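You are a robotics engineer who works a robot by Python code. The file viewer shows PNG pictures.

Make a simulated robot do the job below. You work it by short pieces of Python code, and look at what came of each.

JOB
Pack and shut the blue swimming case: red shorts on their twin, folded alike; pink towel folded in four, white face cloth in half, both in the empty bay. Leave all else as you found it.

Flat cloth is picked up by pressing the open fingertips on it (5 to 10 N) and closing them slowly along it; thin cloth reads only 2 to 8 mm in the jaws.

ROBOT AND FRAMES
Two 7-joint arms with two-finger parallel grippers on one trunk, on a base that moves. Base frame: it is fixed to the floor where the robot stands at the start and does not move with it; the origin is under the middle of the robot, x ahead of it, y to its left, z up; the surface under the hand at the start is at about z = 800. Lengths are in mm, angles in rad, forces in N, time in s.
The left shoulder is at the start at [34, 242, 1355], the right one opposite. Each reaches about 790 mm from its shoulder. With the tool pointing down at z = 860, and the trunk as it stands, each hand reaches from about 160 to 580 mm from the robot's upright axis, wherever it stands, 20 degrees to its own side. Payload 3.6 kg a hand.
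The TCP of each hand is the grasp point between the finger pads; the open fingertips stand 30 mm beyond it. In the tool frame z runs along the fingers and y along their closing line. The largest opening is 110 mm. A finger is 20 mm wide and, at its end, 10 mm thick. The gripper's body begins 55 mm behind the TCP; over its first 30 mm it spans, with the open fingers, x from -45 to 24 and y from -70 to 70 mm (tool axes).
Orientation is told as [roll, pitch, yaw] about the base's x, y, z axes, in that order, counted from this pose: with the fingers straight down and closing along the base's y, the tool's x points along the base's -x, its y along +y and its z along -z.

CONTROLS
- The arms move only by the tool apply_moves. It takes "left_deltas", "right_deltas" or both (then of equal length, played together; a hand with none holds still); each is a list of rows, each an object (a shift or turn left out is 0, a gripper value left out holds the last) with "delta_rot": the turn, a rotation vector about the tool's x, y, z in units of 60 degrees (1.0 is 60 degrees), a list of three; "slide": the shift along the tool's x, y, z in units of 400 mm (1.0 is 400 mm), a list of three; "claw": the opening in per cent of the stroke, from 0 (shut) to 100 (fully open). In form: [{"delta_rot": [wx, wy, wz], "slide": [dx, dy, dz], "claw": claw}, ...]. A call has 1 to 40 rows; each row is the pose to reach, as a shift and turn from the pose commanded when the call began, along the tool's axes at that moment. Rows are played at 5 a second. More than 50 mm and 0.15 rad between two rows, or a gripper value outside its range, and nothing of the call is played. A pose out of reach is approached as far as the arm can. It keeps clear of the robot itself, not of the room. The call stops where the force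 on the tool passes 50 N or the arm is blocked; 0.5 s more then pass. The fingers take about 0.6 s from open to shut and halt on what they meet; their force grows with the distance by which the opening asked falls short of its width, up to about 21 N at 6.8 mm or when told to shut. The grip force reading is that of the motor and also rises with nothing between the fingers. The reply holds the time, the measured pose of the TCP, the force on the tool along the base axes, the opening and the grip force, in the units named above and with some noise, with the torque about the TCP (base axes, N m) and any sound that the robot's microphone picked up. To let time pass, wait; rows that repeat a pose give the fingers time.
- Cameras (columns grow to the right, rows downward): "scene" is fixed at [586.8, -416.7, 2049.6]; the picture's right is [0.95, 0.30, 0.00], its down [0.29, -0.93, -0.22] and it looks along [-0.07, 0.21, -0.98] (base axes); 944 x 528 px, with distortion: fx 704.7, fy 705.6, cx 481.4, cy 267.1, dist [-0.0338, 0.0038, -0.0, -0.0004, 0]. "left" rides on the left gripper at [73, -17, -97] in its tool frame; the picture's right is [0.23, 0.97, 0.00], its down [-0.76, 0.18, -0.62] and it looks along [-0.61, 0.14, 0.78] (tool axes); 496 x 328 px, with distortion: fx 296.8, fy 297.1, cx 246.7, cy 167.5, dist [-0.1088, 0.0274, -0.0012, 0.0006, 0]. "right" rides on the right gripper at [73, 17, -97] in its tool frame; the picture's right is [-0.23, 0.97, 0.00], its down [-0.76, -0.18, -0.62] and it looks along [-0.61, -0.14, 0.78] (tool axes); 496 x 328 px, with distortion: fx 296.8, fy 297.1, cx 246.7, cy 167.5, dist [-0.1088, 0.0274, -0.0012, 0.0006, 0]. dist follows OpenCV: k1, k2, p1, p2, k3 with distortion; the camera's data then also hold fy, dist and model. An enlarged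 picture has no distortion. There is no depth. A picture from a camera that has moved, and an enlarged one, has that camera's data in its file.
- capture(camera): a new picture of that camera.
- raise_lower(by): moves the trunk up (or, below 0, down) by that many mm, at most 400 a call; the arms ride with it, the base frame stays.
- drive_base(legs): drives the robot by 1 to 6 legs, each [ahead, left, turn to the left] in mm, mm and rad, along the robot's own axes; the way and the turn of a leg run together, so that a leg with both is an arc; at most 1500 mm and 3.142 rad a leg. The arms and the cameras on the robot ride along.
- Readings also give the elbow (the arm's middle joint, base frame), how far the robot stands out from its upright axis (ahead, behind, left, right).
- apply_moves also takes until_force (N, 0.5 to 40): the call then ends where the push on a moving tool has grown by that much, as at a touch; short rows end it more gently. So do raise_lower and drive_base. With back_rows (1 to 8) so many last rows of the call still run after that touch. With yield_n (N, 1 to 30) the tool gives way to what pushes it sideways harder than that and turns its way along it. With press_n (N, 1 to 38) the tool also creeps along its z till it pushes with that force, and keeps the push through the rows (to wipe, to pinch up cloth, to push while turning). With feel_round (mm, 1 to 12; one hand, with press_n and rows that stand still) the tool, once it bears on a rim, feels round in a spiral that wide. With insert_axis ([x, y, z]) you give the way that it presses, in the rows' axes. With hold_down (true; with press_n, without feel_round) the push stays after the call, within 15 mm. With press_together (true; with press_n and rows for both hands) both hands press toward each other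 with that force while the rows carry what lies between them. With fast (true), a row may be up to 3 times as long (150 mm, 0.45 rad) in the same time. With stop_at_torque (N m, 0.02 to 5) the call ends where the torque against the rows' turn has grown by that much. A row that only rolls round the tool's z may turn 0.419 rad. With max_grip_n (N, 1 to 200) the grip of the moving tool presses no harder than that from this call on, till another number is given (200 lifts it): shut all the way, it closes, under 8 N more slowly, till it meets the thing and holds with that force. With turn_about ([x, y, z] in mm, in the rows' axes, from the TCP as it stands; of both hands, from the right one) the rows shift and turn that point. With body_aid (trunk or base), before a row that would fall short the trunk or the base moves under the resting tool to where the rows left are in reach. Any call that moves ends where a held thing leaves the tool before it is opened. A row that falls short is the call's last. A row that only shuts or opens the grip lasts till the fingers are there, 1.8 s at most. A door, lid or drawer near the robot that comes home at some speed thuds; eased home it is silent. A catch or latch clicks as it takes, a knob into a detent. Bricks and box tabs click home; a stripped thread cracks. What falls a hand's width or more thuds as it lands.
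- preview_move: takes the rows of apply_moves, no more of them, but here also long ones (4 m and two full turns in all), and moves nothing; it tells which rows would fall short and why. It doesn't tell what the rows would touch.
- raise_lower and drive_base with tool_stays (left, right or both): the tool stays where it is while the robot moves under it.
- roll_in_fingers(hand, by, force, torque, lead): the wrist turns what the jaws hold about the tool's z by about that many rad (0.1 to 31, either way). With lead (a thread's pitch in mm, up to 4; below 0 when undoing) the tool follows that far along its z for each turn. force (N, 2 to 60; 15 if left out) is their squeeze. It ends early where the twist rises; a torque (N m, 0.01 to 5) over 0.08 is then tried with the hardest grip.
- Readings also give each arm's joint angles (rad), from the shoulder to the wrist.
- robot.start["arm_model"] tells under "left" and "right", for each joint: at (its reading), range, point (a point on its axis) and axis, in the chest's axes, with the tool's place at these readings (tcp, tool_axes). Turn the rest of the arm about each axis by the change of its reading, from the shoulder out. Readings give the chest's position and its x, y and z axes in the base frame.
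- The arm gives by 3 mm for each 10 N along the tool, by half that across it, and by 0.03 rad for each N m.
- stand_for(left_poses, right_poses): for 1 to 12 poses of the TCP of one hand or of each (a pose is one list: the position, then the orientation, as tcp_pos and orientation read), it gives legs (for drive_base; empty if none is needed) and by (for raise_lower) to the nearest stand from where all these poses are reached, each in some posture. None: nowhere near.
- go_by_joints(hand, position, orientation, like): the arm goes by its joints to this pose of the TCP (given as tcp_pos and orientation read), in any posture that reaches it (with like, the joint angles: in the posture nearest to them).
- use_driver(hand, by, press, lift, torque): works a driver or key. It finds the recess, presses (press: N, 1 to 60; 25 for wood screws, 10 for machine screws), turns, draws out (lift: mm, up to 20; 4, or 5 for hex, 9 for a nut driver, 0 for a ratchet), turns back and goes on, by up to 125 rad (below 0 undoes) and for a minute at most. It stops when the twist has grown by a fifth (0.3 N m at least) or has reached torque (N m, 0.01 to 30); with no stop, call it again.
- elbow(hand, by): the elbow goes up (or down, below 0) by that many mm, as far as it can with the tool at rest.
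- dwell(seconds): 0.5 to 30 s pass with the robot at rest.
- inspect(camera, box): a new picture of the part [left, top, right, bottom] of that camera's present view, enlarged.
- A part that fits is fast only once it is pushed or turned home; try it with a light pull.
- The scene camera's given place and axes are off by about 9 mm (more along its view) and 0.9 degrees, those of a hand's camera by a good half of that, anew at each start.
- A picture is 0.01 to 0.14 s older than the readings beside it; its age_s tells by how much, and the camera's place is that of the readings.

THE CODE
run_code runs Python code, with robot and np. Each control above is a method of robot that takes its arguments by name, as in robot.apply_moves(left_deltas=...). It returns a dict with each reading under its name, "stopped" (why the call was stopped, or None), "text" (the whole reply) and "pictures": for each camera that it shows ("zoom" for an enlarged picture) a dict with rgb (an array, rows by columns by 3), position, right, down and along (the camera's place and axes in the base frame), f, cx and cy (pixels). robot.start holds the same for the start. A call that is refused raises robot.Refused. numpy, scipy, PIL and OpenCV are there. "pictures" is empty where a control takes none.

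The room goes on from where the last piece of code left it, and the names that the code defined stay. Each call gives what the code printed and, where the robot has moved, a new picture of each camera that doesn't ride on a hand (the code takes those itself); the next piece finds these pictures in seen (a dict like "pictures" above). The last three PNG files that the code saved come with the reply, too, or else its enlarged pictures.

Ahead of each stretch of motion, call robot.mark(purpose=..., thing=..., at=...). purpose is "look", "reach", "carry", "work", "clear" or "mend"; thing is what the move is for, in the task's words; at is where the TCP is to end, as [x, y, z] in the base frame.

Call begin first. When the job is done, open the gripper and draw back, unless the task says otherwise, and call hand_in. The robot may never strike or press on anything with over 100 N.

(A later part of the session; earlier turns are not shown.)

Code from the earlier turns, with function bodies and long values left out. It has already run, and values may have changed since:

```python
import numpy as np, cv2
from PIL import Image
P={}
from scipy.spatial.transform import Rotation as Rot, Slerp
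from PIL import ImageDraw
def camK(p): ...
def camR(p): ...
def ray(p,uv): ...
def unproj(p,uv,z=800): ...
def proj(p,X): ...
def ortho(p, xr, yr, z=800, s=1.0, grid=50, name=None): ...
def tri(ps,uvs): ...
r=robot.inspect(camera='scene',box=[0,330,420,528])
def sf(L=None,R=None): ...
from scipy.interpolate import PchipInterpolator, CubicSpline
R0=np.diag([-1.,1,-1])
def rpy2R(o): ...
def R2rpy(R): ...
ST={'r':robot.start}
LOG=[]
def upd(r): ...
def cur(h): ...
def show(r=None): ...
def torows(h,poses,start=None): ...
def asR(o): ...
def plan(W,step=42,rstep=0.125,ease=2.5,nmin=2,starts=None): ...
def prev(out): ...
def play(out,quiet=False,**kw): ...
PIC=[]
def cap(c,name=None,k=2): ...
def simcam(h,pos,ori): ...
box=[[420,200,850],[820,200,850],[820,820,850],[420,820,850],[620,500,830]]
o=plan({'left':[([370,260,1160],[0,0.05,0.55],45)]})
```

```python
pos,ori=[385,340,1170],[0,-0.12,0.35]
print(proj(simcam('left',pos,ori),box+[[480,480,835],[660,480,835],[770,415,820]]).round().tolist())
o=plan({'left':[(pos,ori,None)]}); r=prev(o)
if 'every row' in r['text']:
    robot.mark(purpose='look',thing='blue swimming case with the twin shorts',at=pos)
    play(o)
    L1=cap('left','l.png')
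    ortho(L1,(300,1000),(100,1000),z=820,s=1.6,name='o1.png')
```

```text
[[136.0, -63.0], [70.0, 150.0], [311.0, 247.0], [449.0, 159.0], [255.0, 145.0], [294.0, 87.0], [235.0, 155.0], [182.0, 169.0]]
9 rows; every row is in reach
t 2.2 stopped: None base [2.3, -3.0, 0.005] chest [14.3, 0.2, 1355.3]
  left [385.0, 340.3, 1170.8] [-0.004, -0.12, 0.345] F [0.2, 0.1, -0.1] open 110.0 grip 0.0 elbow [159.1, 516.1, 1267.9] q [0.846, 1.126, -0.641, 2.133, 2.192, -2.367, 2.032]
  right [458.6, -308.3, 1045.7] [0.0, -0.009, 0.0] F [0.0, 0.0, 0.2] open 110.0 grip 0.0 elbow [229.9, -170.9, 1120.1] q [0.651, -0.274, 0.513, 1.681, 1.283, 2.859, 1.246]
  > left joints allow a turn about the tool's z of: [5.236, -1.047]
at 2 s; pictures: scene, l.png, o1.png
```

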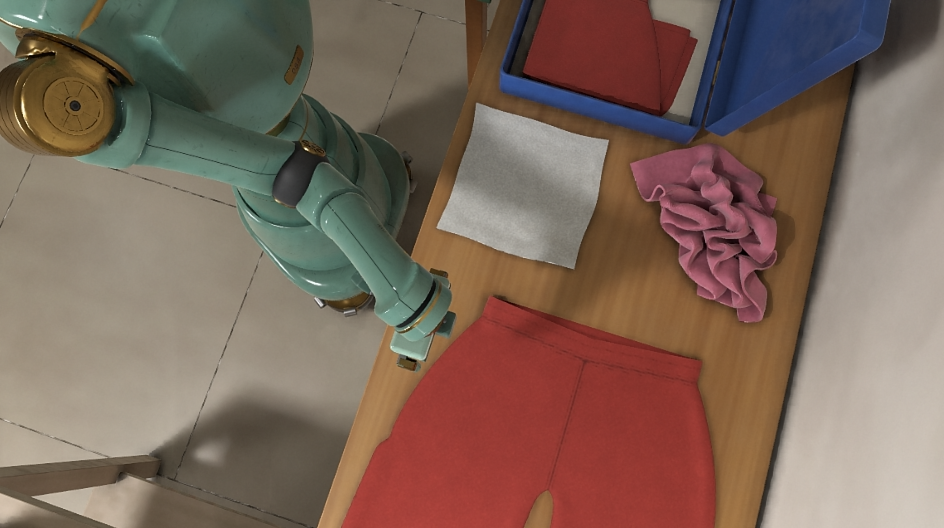

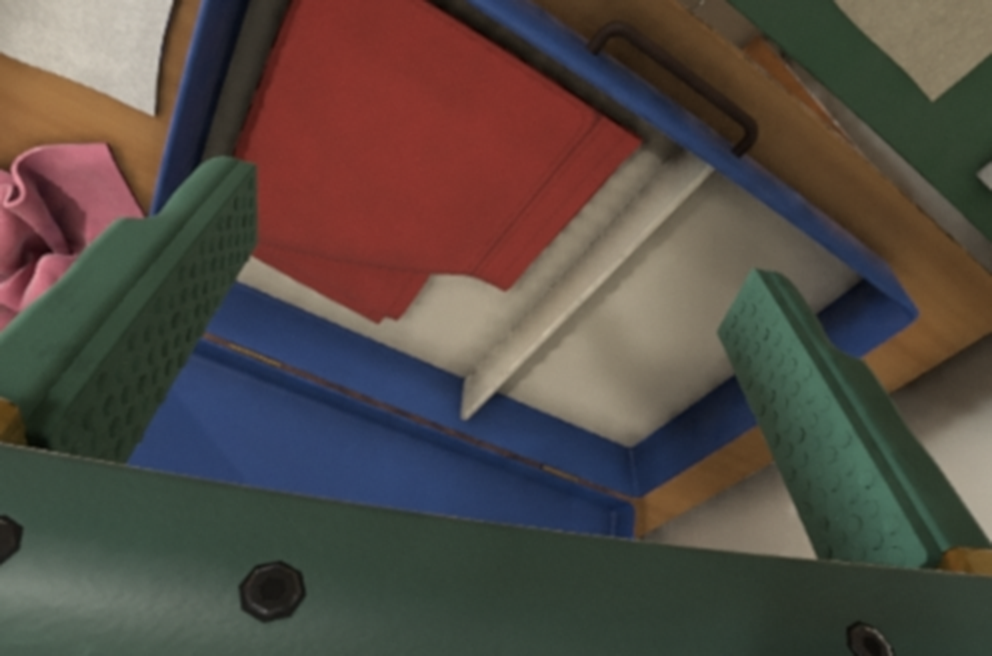

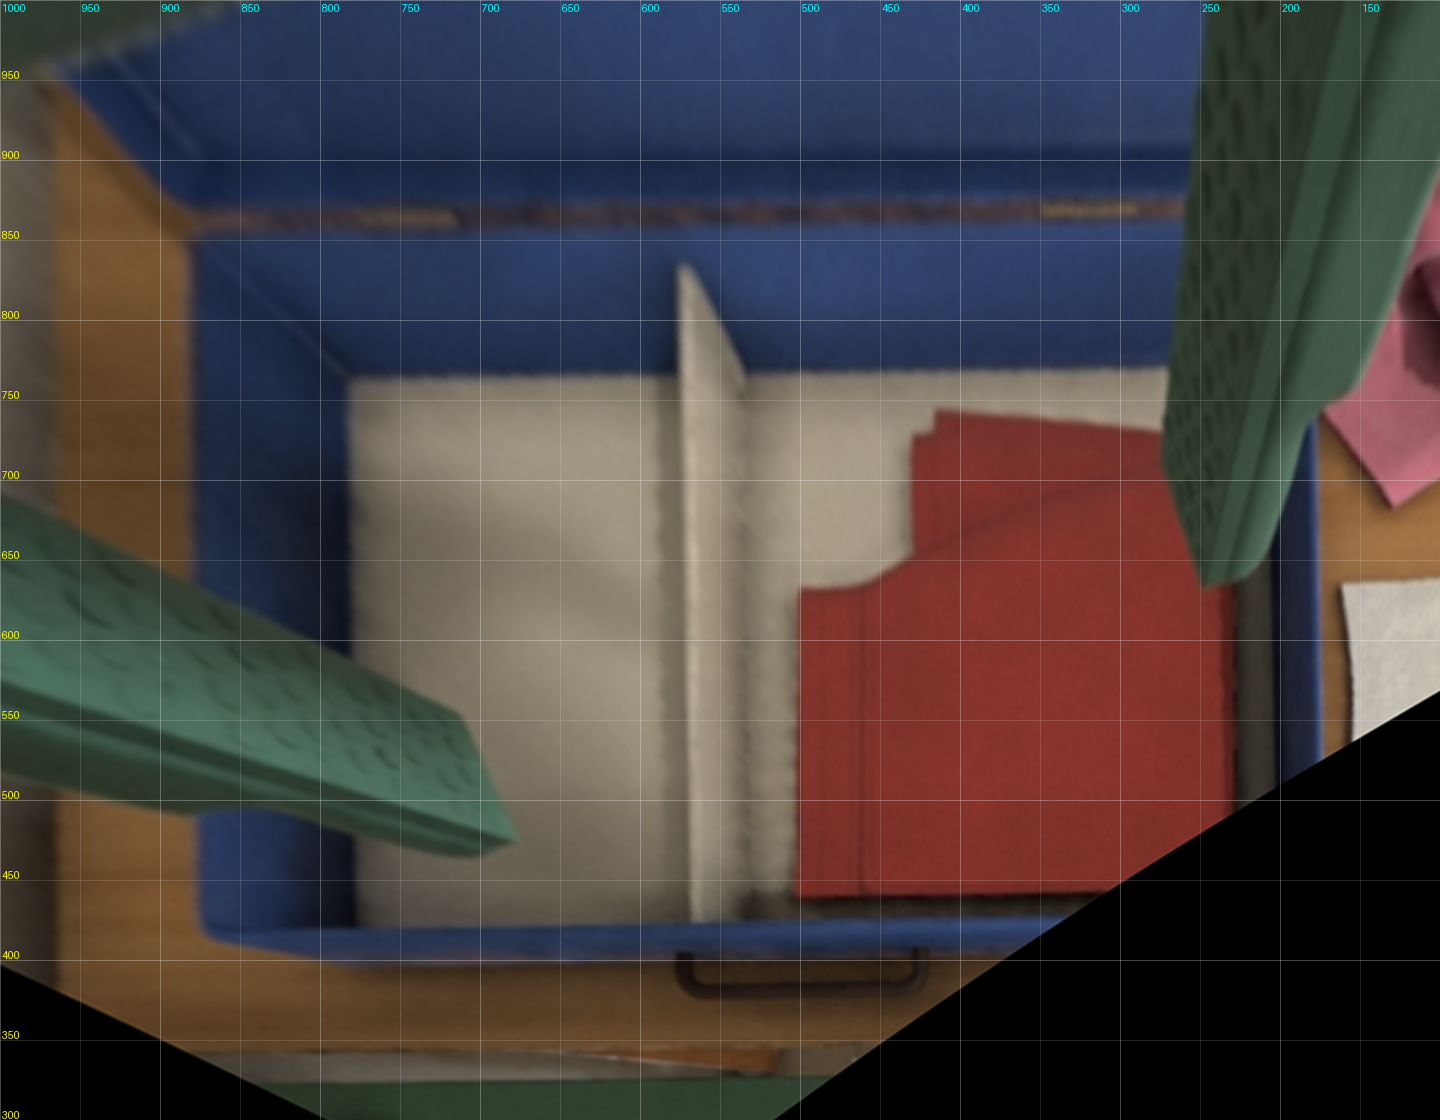

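```python
r=robot.inspect(camera='scene',box=[380,0,560,110]); Z1=r['pictures']['zoom']; Image.fromarray(Z1['rgb']).save('z1.png')
r=robot.inspect(camera='left',box=[300,0,496,150]); Z2=r['pictures']['zoom']; Image.fromarray(Z2['rgb']).resize((992,648),Image.LANCZOS).save('z2.png')
r=robot.inspect(camera='left',box=[90,0,360,180]); Z3=r['pictures']['zoom']; Image.fromarray(Z3['rgb']).resize((992,648),Image.LANCZOS).save('z3.png')
for y in [300,500,680]:
    for x in [450,600,750]:
        print(x,y,sf(L=[[x,y,860,0,0,0]]),'|',sf(L=[[x,y,860,0,-0.5,0]]))
```

```text
450 300 legs: [] by: -100.0 | legs: [] by: 0.0
600 300 legs: [] by: -300.0 | legs: [] by: -200.0
750 300 legs: [[150.0, 0.0, 0.0]] by: -300.0 | legs: [[75.0, 0.0, 0.0]] by: -300.0
450 500 legs: [] by: -200.0 | legs: [] by: -100.0
600 500 legs: [[150.0, 75.0, 0.0]] by: -100.0 | legs: [] by: -300.0
750 500 legs: [[225.0, 75.0, 0.0]] by: -200.0 | legs: [[150.0, 75.0, 0.0]] by: -200.0
450 680 legs: [[75.0, 75.0, 0.0]] by: -200.0 | legs: [[0.0, 75.0, 0.0]] by: -200.0
600 680 legs: [[150.0, 150.0, 0.0]] by: -200.0 | legs: [[75.0, 75.0, 0.0]] by: -300.0
750 680 legs: [[150.0, 150.0, 0.0], [0.0, 0.0, -0.262]] by: -300.0 | legs: [[150.0, 150.0, 0.0]] by: -300.0
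at 2 s; pictures: scene, z1.png, z2.png, z3.png
```

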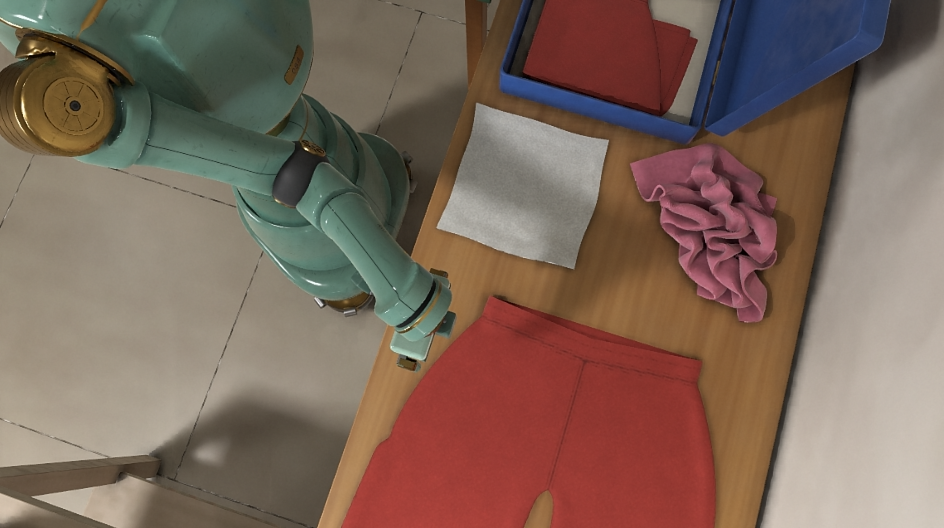

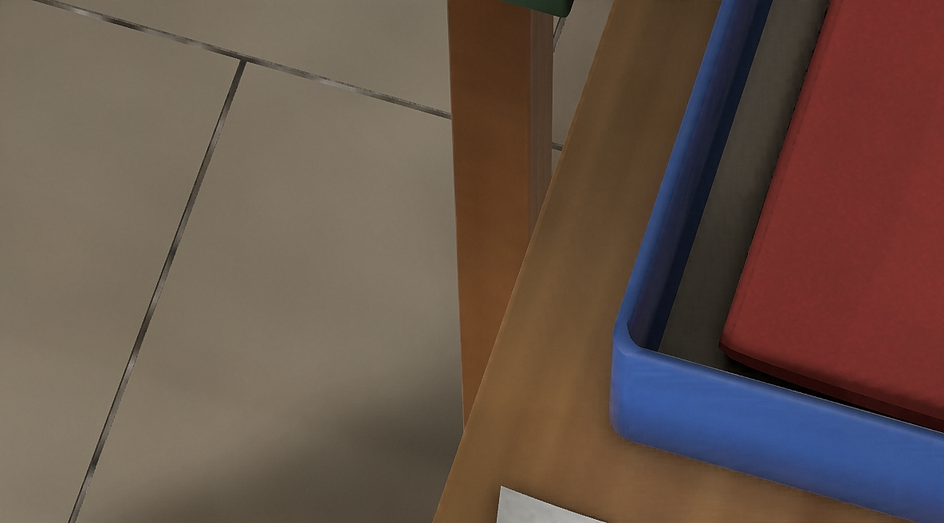

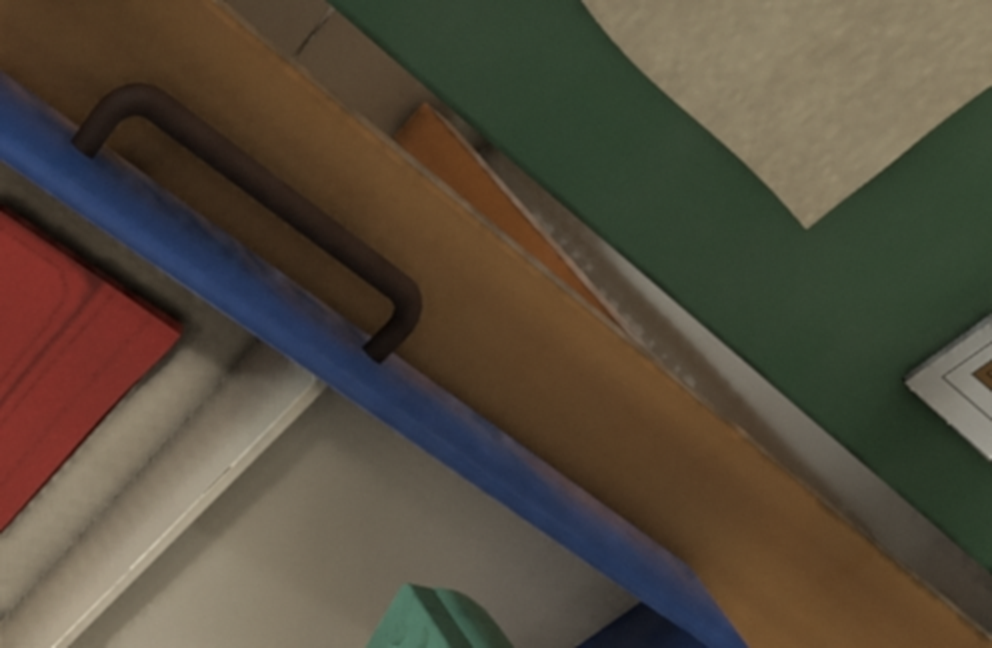

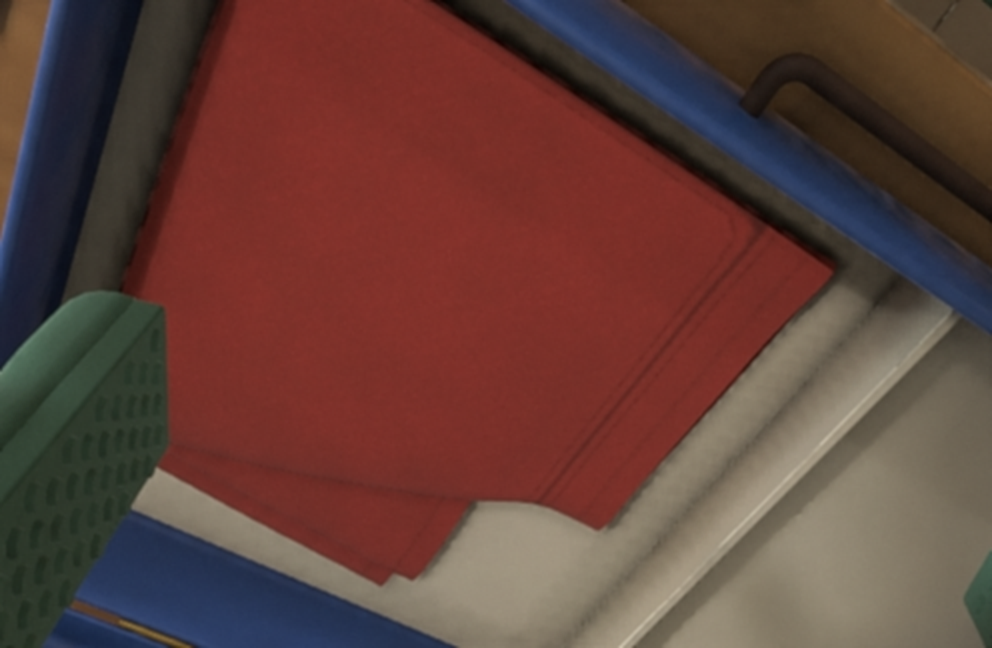

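```python
for z in [650,700,750,800]: print(z,unproj(Z1,[[570,15],[449,0]],z=z).tolist())
def tool2base(p,X): 
    p0,R=p['tcp']; return p0+np.array(X,float)@R.T
tips=np.array([[10,55,30],[-10,55,30],[10,-55,30],[-10,-55,30]])
R1=cap('right')
ims=[]
for p in [L1,R1]:
    uv=proj(p,tool2base(p,tips)); print(uv.tolist())
    for g in [(0,1),(2,3)]:
        c=uv[list(g)].mean(0); b=[int(c[0]-40),int(c[1]-40),int(c[0]+40),int(c[1]+40)]
        I=Image.fromarray(p['rgb']).crop(b).resize((480,480),Image.BICUBIC); D=ImageDraw.Draw(I)
        for i in g:
            u=(uv[i]+0.5-b[:2])*6; D.ellipse([u[0]-3,u[1]-3,u[0]+3,u[1]+3],outline='yellow')
        D.text((2,2),str(b)); ims.append(np.array(I))
Image.fromarray(np.vstack([np.hstack(ims[:2]),np.hstack(ims[2:])])).save('z1.png')
```

```text
650 [[332.7055361728301, 464.60116619835213, 650.0], [275.7913170105665, 455.07358786798926, 650.0]]
700 [[341.78293199403504, 433.11712910924274, 700.0], [286.9019444394545, 423.9299186815079, 700.0]]
750 [[350.86032781524005, 401.63309202013323, 750.0], [298.01257186834255, 392.7862494950263, 750.0]]
800 [[359.937723636445, 370.14905493102384, 800.0], [309.12319929723054, 361.64258030854495, 800.0]]
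[[357.1840839555504, 130.71886917849477], [341.0103770831939, 161.25528633955747], [135.06164039805907, 83.87646421789351], [134.64664655186436, 121.21896591832976]]
[[357.20230658873163, 85.33164858247704], [357.650477429157, 122.60688727997169], [135.0081751232819, 132.25517401177632], [151.2248754952883, 162.68717569373024]]
at 2 s; pictures: z1.png
```

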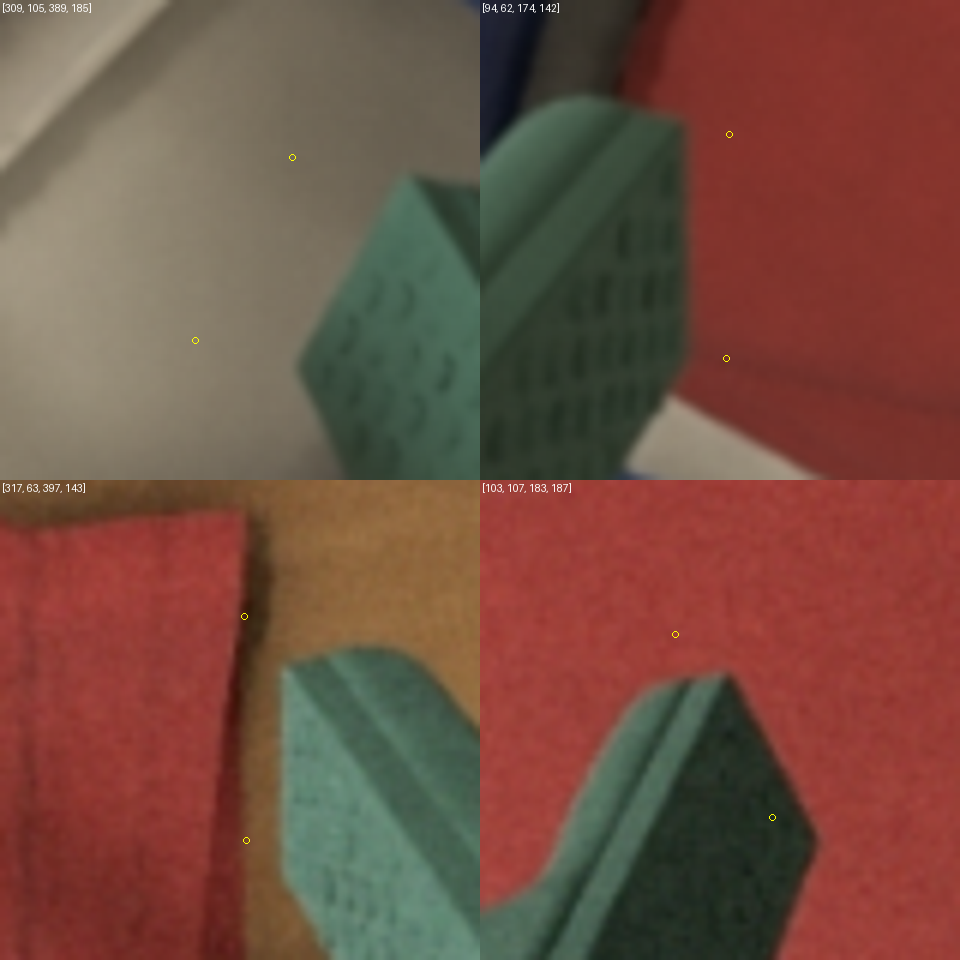

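```python
def sheet(items,name,h=14,k=8,cols=6):
    ims=[]
    for lab,p,uv in items:
        c=np.round(uv).astype(int); b=[c[0]-h,c[1]-h,c[0]+h+1,c[1]+h+1]
        I=Image.fromarray(p['rgb']).crop([int(a) for a in b]).resize(((2*h+1)*k,)*2,Image.BICUBIC); D=ImageDraw.Draw(I)
        u=(np.array(uv)+0.5-b[:2])*k; D.ellipse([u[0]-3,u[1]-3,u[0]+3,u[1]+3],outline='cyan'); D.text((2,2),f'{lab} {np.round(uv,1)}',fill='yellow'); ims.append(np.array(I))
    while len(ims)%cols: ims.append(np.zeros_like(ims[0]))
    Image.fromarray(np.vstack([np.hstack(ims[i:i+cols]) for i in range(0,len(ims),cols)])).save(name)
S0,L0,Rr0=P['scene'],P['left'],P['right']
h2=lambda u,v:(u/2-0.25,v/2-0.25)
OBS=[('W1',S0,h2(954,206)),('W2',S0,h2(1218,280)),('W3',S0,h2(1148,539)),('A',S0,h2(1259,327)),('hemL',S0,h2(1396,79)),('hemU',S0,h2(1381,60)),('twNR',S0,h2(1046,146)),
('wc',S0,h2(981,592)),('cr',S0,h2(1096,980)),('sj',S0,h2(1169,724)),('wb',S0,h2(964,633)),('notch',S0,h2(777,877)),
('W1',L0,h2(670,45)),('W2',L0,h2(537,413)),('A',L0,h2(476,448)),('twNR',L0,h2(762,215)),('hemL',L0,h2(768,533)),
('W2',L1,h2(156,114)),('A',L1,h2(107,144)),('hemL',L1,h2(379,323)),('hemU',L1,h2(397,320)),
('wc',Rr0,h2(716,137)),('cr',Rr0,h2(366,433)),('sj',Rr0,h2(641,387)),('wb',Rr0,h2(645,142)),('notch',Rr0,h2(190,96)),
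('ftip',S0,proj(S0,tool2base(L0,[[0,-60,30]]))[0])]
sheet(OBS,'z1.png')
```

```text
at 2 s; pictures: z1.png
```

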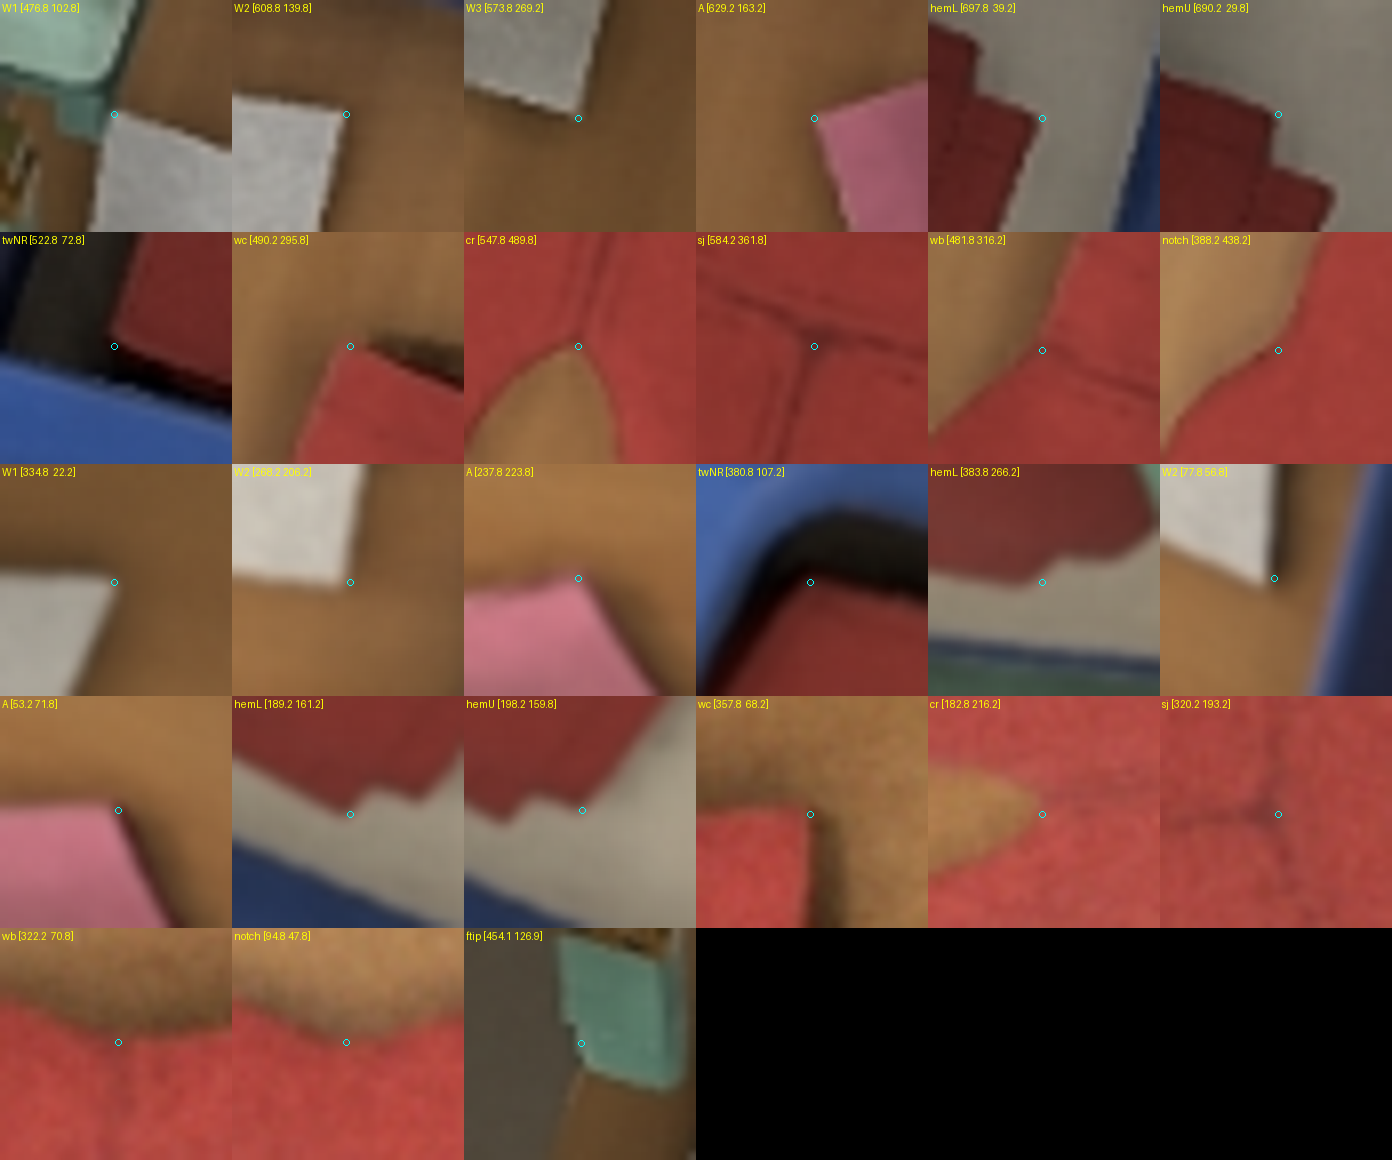

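```python
from scipy.optimize import least_squares
OBS=[o for o in OBS if o[0]!='ftip']
fix={('hemL',id(L0)):(381.5,266.5),('W2',id(L0)):(267.6,206.6),('W2',id(L1)):(76.8,57.4),('A',id(L1)):(52.6,71.0),('cr',id(Rr0)):(182.6,215.2),('sj',id(Rr0)):(319.5,193.2),('twNR',id(S0)):(522.4,72),('wc',id(Rr0)):(357.8,67.6)}
OBS=[(n,p,fix.get((n,id(p)),uv)) for n,p,uv in OBS]
ZP={'W1':(2,2),'W2':(2,2),'W3':(2,2),'A':(4,3),'wc':(7,4),'cr':(4,3),'sj':(5,3),'wb':(6,3),'notch':(4,3)}
# known points: (pic, xyz, uv, sigma px)
KN=[]
c6=lambda b,u,v:(b[0]+u/6-0.5,b[1]+v/6-0.5)
for X,uv in zip(tips,[c6((309,105),411,174),c6((309,105),298,368),c6((94,62),688-480,122),c6((94,62),690-480,360)]): KN.append((L1,tool2base(L1,[X])[0],uv,1.5))
for X,uv in zip(tips,[c6((317,63),281,666-480),c6((317,63),281,878-480),c6((103,107),728-480,672-480),c6((103,107),820-480,838-480)]): KN.append((R1,tool2base(R1,[X])[0],uv,1.5))
KN.append((S0,tool2base(L0,[[0,-64,30]])[0],(460.2,131.3),2.0))
CAL={c:np.zeros(7) for c in ['scene','left','right']}
def cc(p,cal=None):
    if p.get('corr'): return p
    d=(cal or CAL)[p['cam']]; q=dict(p); R=camR(p)
    q['position']=np.array(p['position'])+d[:3]@R
    R2=Rot.from_rotvec(d[3:6]).as_matrix()@R
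    q['right'],q['down'],q['along']=R2; q['f']=p['f']*(1+d[6]); q['fy']=p.get('fy',p['f'])*(1+d[6]); q['corr']=True
    return q
TABLE=[800.,6.]
def BA(verbose=True):
    names=sorted({o[0] for o in OBS}); X0=[]
    for n in names:
        o=[a for a in OBS if a[0]==n][0]; X0.append(unproj(o[1],[o[2]],z=805)[0])
    x0=np.r_[np.zeros(21),TABLE[0],np.ravel(X0)]
    sg={'scene':[6,6,12,.012,.012,.012,.005],'left':[4,4,8,.008,.008,.008,.01],'right':[4,4,8,.008,.008,.008,.01]}
    def f(x):
        cal={c:x[7*i:7*i+7] for i,c in enumerate(['scene','left','right'])}; zt=x[21]; X=dict(zip(names,x[22:].reshape(-1,3)))
        r=[cal[c]/sg[c] for c in cal]+[[(zt-TABLE[0])/TABLE[1]]]
        for n,p,uv in OBS: r.append((proj(cc(p,cal),X[n])[0]-uv)/(0.8 if p['cam']=='scene' else 1.5))
        for p,Y,uv,s in KN: r.append((proj(cc(p,cal),Y)[0]-uv)/s)
        for n in names:
            if n in ZP: r.append([(X[n][2]-zt-ZP[n][0])/ZP[n][1]])
        return np.concatenate(r)
    s=least_squares(f,x0,x_scale=np.r_[np.tile([1,1,1,.002,.002,.002,.002],3),np.ones(len(x0)-21)],loss='soft_l1',f_scale=2)
    x=s.x
    for i,c in enumerate(['scene','left','right']): CAL[c]=x[7*i:7*i+7]; print(c,CAL[c][:3],np.degrees(CAL[c][3:6]),round(CAL[c][6],4))
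    print('table',x[21],'cost',s.cost,'max',np.abs(s.fun).max()); X=dict(zip(names,x[22:].reshape(-1,3)))
    if verbose:
        for n in names: print(n,X[n])
        print(s.fun)
    return X
X=BA()
```

```text
scene [-0.8 -0.9 -0.8] [-0.1  0.3  0.6] -0.0001
left [-2.6 -3.1 15.7] [ 0.1  0.3 -0.1] -0.0006
right [-3.1 -1.9 -2.4] [-0.3  0.2  0.3] -0.0001
table 799.7278838812894 cost 6.580594356967552 max 1.9570932352660149
A [696.7 126.3 802.7]
W1 [384.6 155.2 801.4]
W2 [647.6 160.3 802.1]
W3 [ 654.8 -101.5  801.7]
cr [ 721.4 -483.6  804.2]
hemL [756.8 417.6 804.8]
hemU [737.1 429.8 809.8]
notch [ 435.2 -486.7  803.1]
sj [ 719.5 -256.2  805.3]
twNR [451.4 235.1 818.9]
wb [ 522.7 -235.9  805.6]
wc [ 526.1 -195.8  807.7]
[-0.1 -0.1 -0.1 -0.2  0.5  0.9 -0.  -0.7 -0.8  2.   0.2  0.6 -0.1 -0.1 -0.8 -0.5 -0.3 -0.7  0.5  0.5 -0.  -0.  -0.4 -0.1  0.3  0.   0.   0.   0.
  0.  -0.1  0.1 -0.1  0.1  0.  -0.   0.2 -0.  -0.1  0.2  0.2 -0.2 -0.1  0.2  0.2 -0.2 -0.1  0.4  0.1 -0.2  0.6  0.3 -0.  -0.  -0.  -0.   0.  -0.3
 -0.5 -0.2  0.1  0.2  0.1  0.2 -0.2 -0.2  0.5 -0.1 -0.4 -0.2  0.3  0.  -0.4  0.  -0.1 -0.4 -0.4  0.4  0.2 -0.8  0.1  0.7 -0.1 -0.3 -0.1  0.3  0.1
 -0.6  0.1  0.8 -0.3 -0.2 -0.4 -0.2  0.2  0.   0.2 -0.2  0.2 -0.   0.2]
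at 2 s; pictures: none, as the robot has not moved
```

```python
S1=cap('scene')
a=ortho(cc(S1),(330,1100),(-750,560),z=804,s=1.3,name='o1.png')
b=ortho(cc(L1),(300,900),(150,900),z=810,s=1.8,name='o2.png')
c=ortho(cc(Rr0),(350,850),(-760,-100),z=804,s=2,name='o3.png')
# case corners
print('left far floor',unproj(cc(L1),[h2(632,447)],z=804),'divider foot',unproj(cc(L1),[h2(463,378),h2(500,394)],z=804))
for z in [870,880,890]: print(z,'rim',unproj(cc(L1),[h2(637,497),h2(917,314),h2(466,417),h2(712,170)],z=z).tolist(), unproj(cc(S1),[h2(1003,146),h2(1394,262)],z=z).tolist())
print('case foot',unproj(cc(S1),[h2(1001,183),h2(1378,287)],z=800))
print(tri([cc(S1),cc(L1)],[h2(1433,145),h2(256,355)]))
```

```text
left far floor [[776.  786.9 804. ]] divider foot [[782.3 534.8 804. ]
 [782.3 585.3 804. ]]
870 rim [[786.720573623994, 794.2060750350225, 870.0], [412.1642755341102, 787.4373987689851, 870.0], [765.879622065414, 533.9081343368505, 870.0], [420.1882469257667, 530.1956482980345, 870.0]] [[420.5330356604263, 194.7455315546327, 870.0], [790.3485986535486, 195.33140317713202, 870.0]]
880 rim [[774.3207670329584, 780.9998655718081, 880.0], [409.73310562642837, 774.4113343864099, 880.0], [754.0344874296557, 527.6296300369931, 880.0], [417.54352285821903, 524.0159500380214, 880.0]] [[421.9333955209505, 189.5697226140357, 880.0], [788.6165499066947, 190.1506317917469, 880.0]]
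890 rim [[761.920960441923, 767.7936561085935, 890.0], [407.3019357187465, 761.3852700038346, 890.0], [742.1893527938971, 521.3511257371357, 890.0], [414.8987987906713, 517.8362517780081, 890.0]] [[423.3337553814748, 184.3939136734386, 890.0], [786.8845011598407, 184.96986040636165, 890.0]]
case foot [[420.8 193.  800. ]
 [794.1 202.  800. ]]
(array([796.1, 317. , 873.3]), [np.float64(0.21097074997838794), np.float64(0.21097074997809684)])
at 2 s; pictures: o1.png, o2.png, o3.png
```

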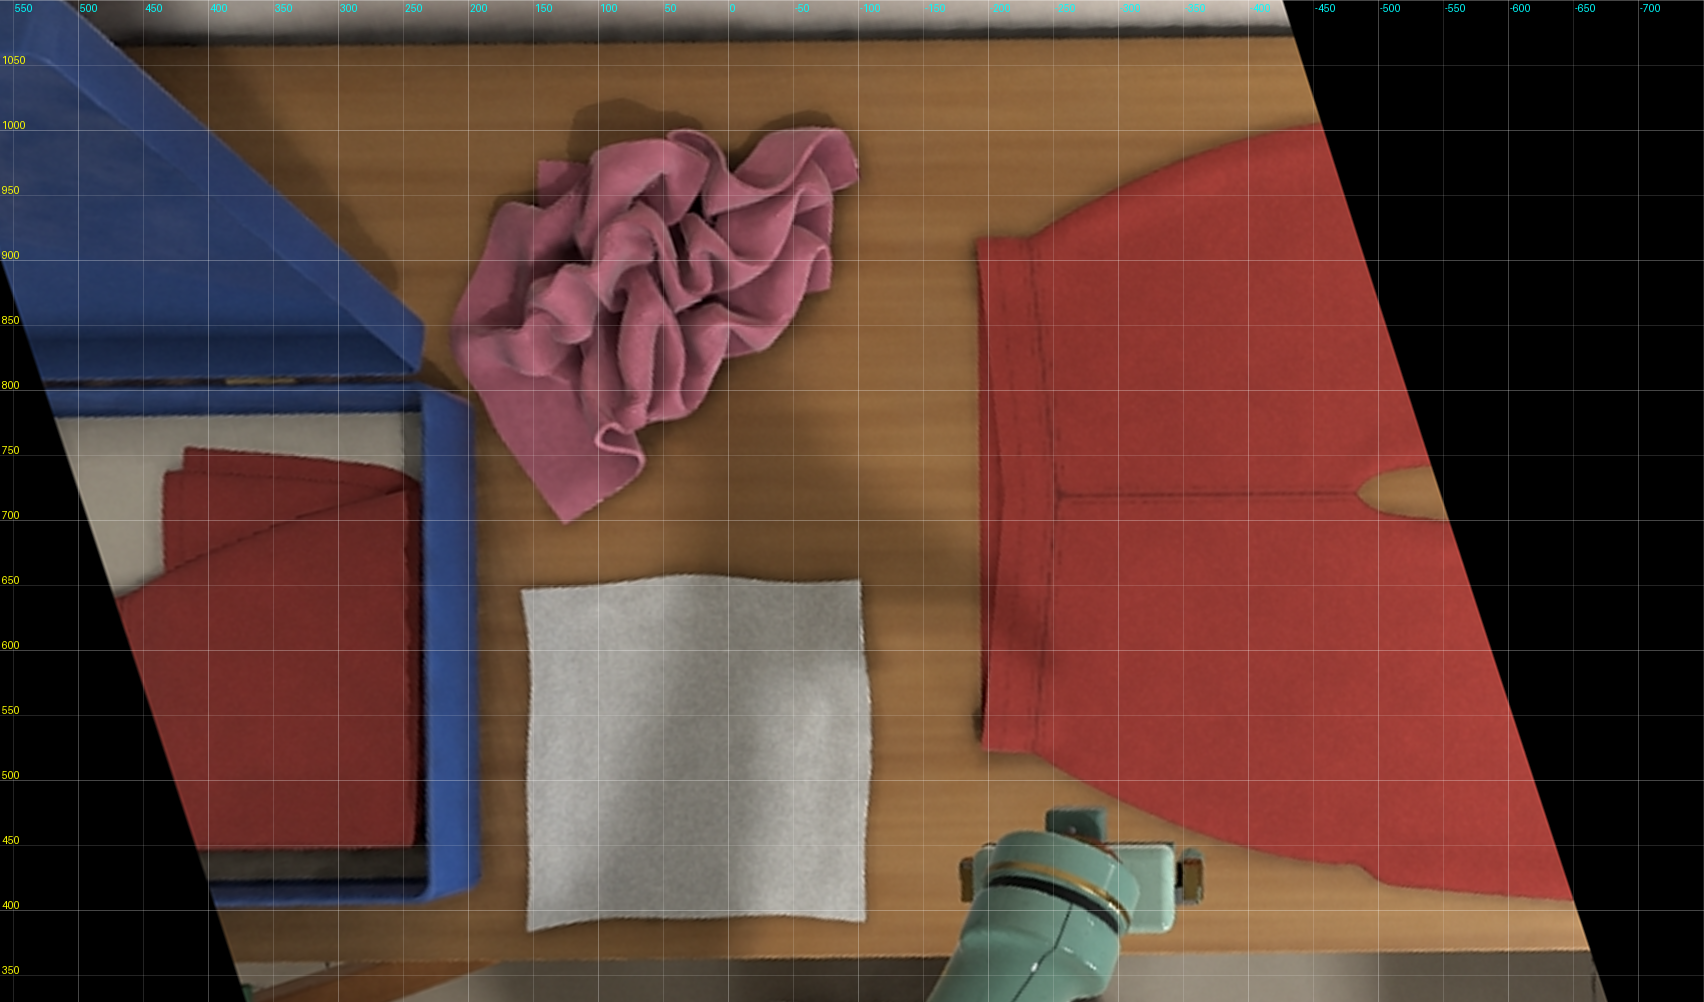

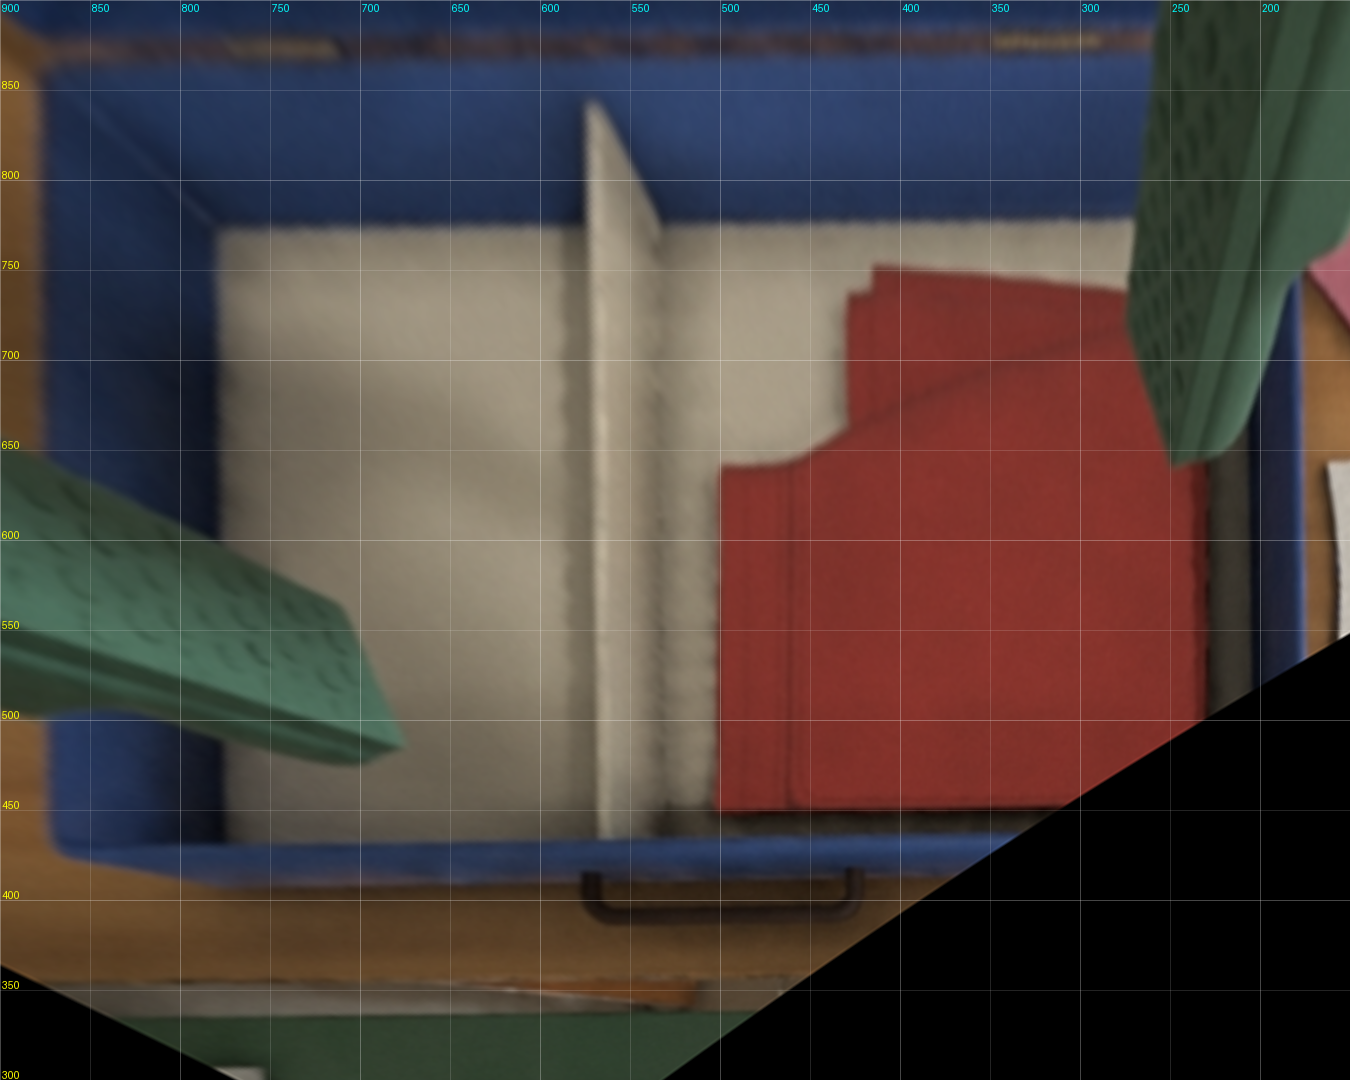

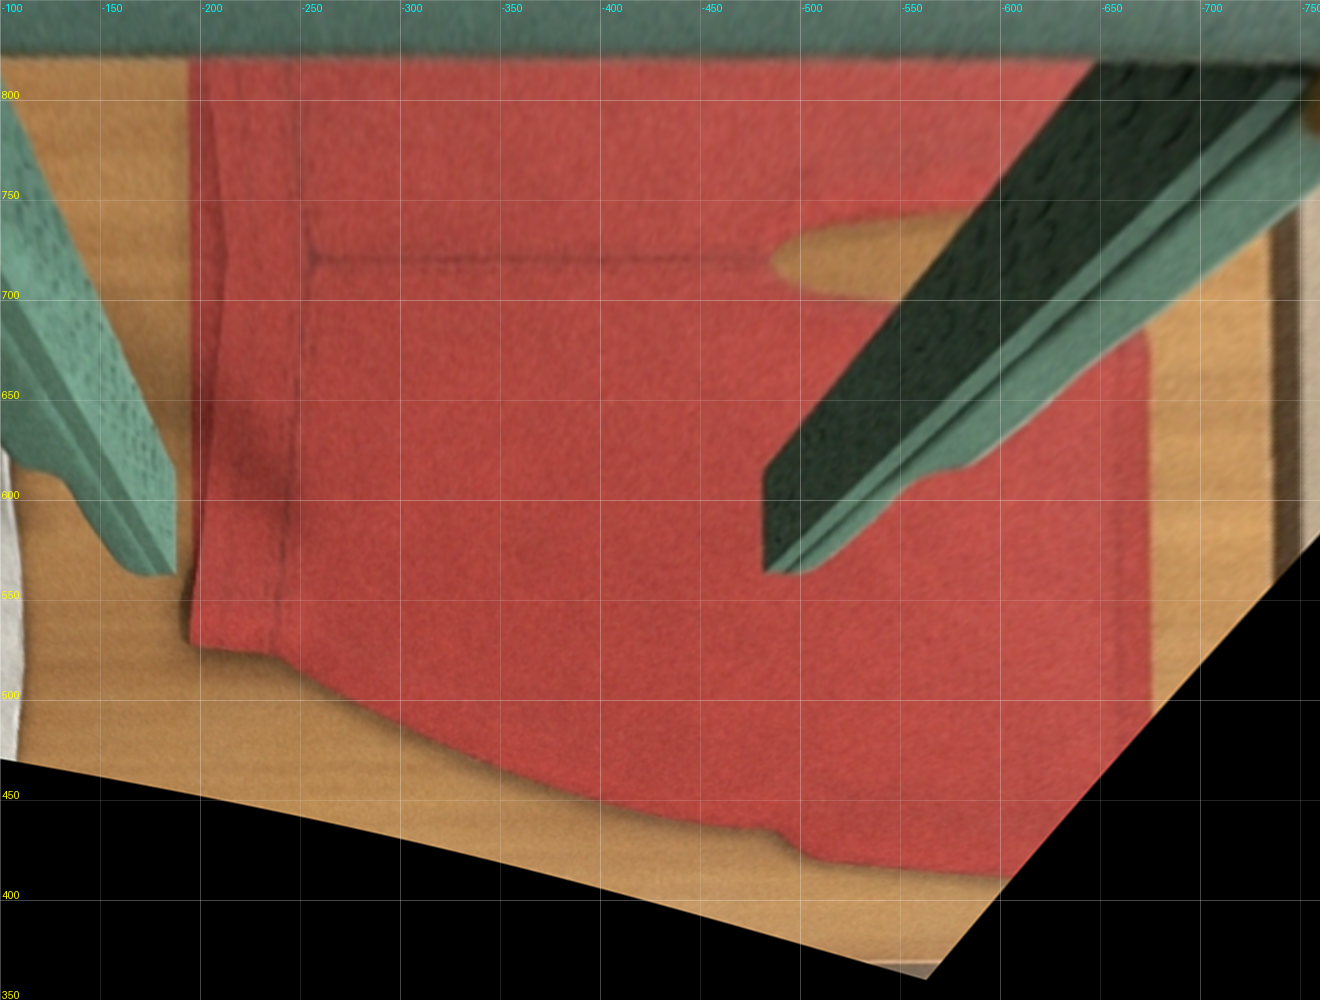

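```python
r=robot.inspect(camera='right',box=[0,130,130,328]); Z=r['pictures']['zoom']; print(Z['rgb'].shape); Image.fromarray(Z['rgb']).resize((Z['rgb'].shape[1]*3,Z['rgb'].shape[0]*3),Image.LANCZOS).save('z1.png')
g=np.clip((S1['rgb'].astype(float)/255)**0.8*300,0,255).astype(np.uint8); q=dict(cc(S1)); q['rgb']=g
ortho(q,(-900,500),(-1100,600),z=0,s=0.7,grid=100,name='o1.png')
for tgt in [[200,-1200,1100,0,0,0],[0,-1200,1100,0,0,0],[0,-1300,1300,0,0,0],[0,-1100,1000,0,0,0],[400,-1000,1000,0,0,0],[400,-1100,1000,0,0,0]]:
    print(tgt,sf(R=[tgt]))
```

```text
(324, 496, 3)
[200, -1200, 1100, 0, 0, 0] legs: [[0.0, -525.0, 0.0]] by: 0.0
[0, -1200, 1100, 0, 0, 0] legs: [[0.0, -525.0, 0.0]] by: 0.0
[0, -1300, 1300, 0, 0, 0] legs: [[0.0, -525.0, 0.0]] by: 100.0
[0, -1100, 1000, 0, 0, 0] legs: [[0.0, -450.0, 0.0]] by: 0.0
[400, -1000, 1000, 0, 0, 0] legs: [[150.0, -375.0, 0.0]] by: 0.0
[400, -1100, 1000, 0, 0, 0] legs: [[225.0, -450.0, 0.0]] by: 0.0
at 2 s; pictures: scene, z1.png, o1.png
```

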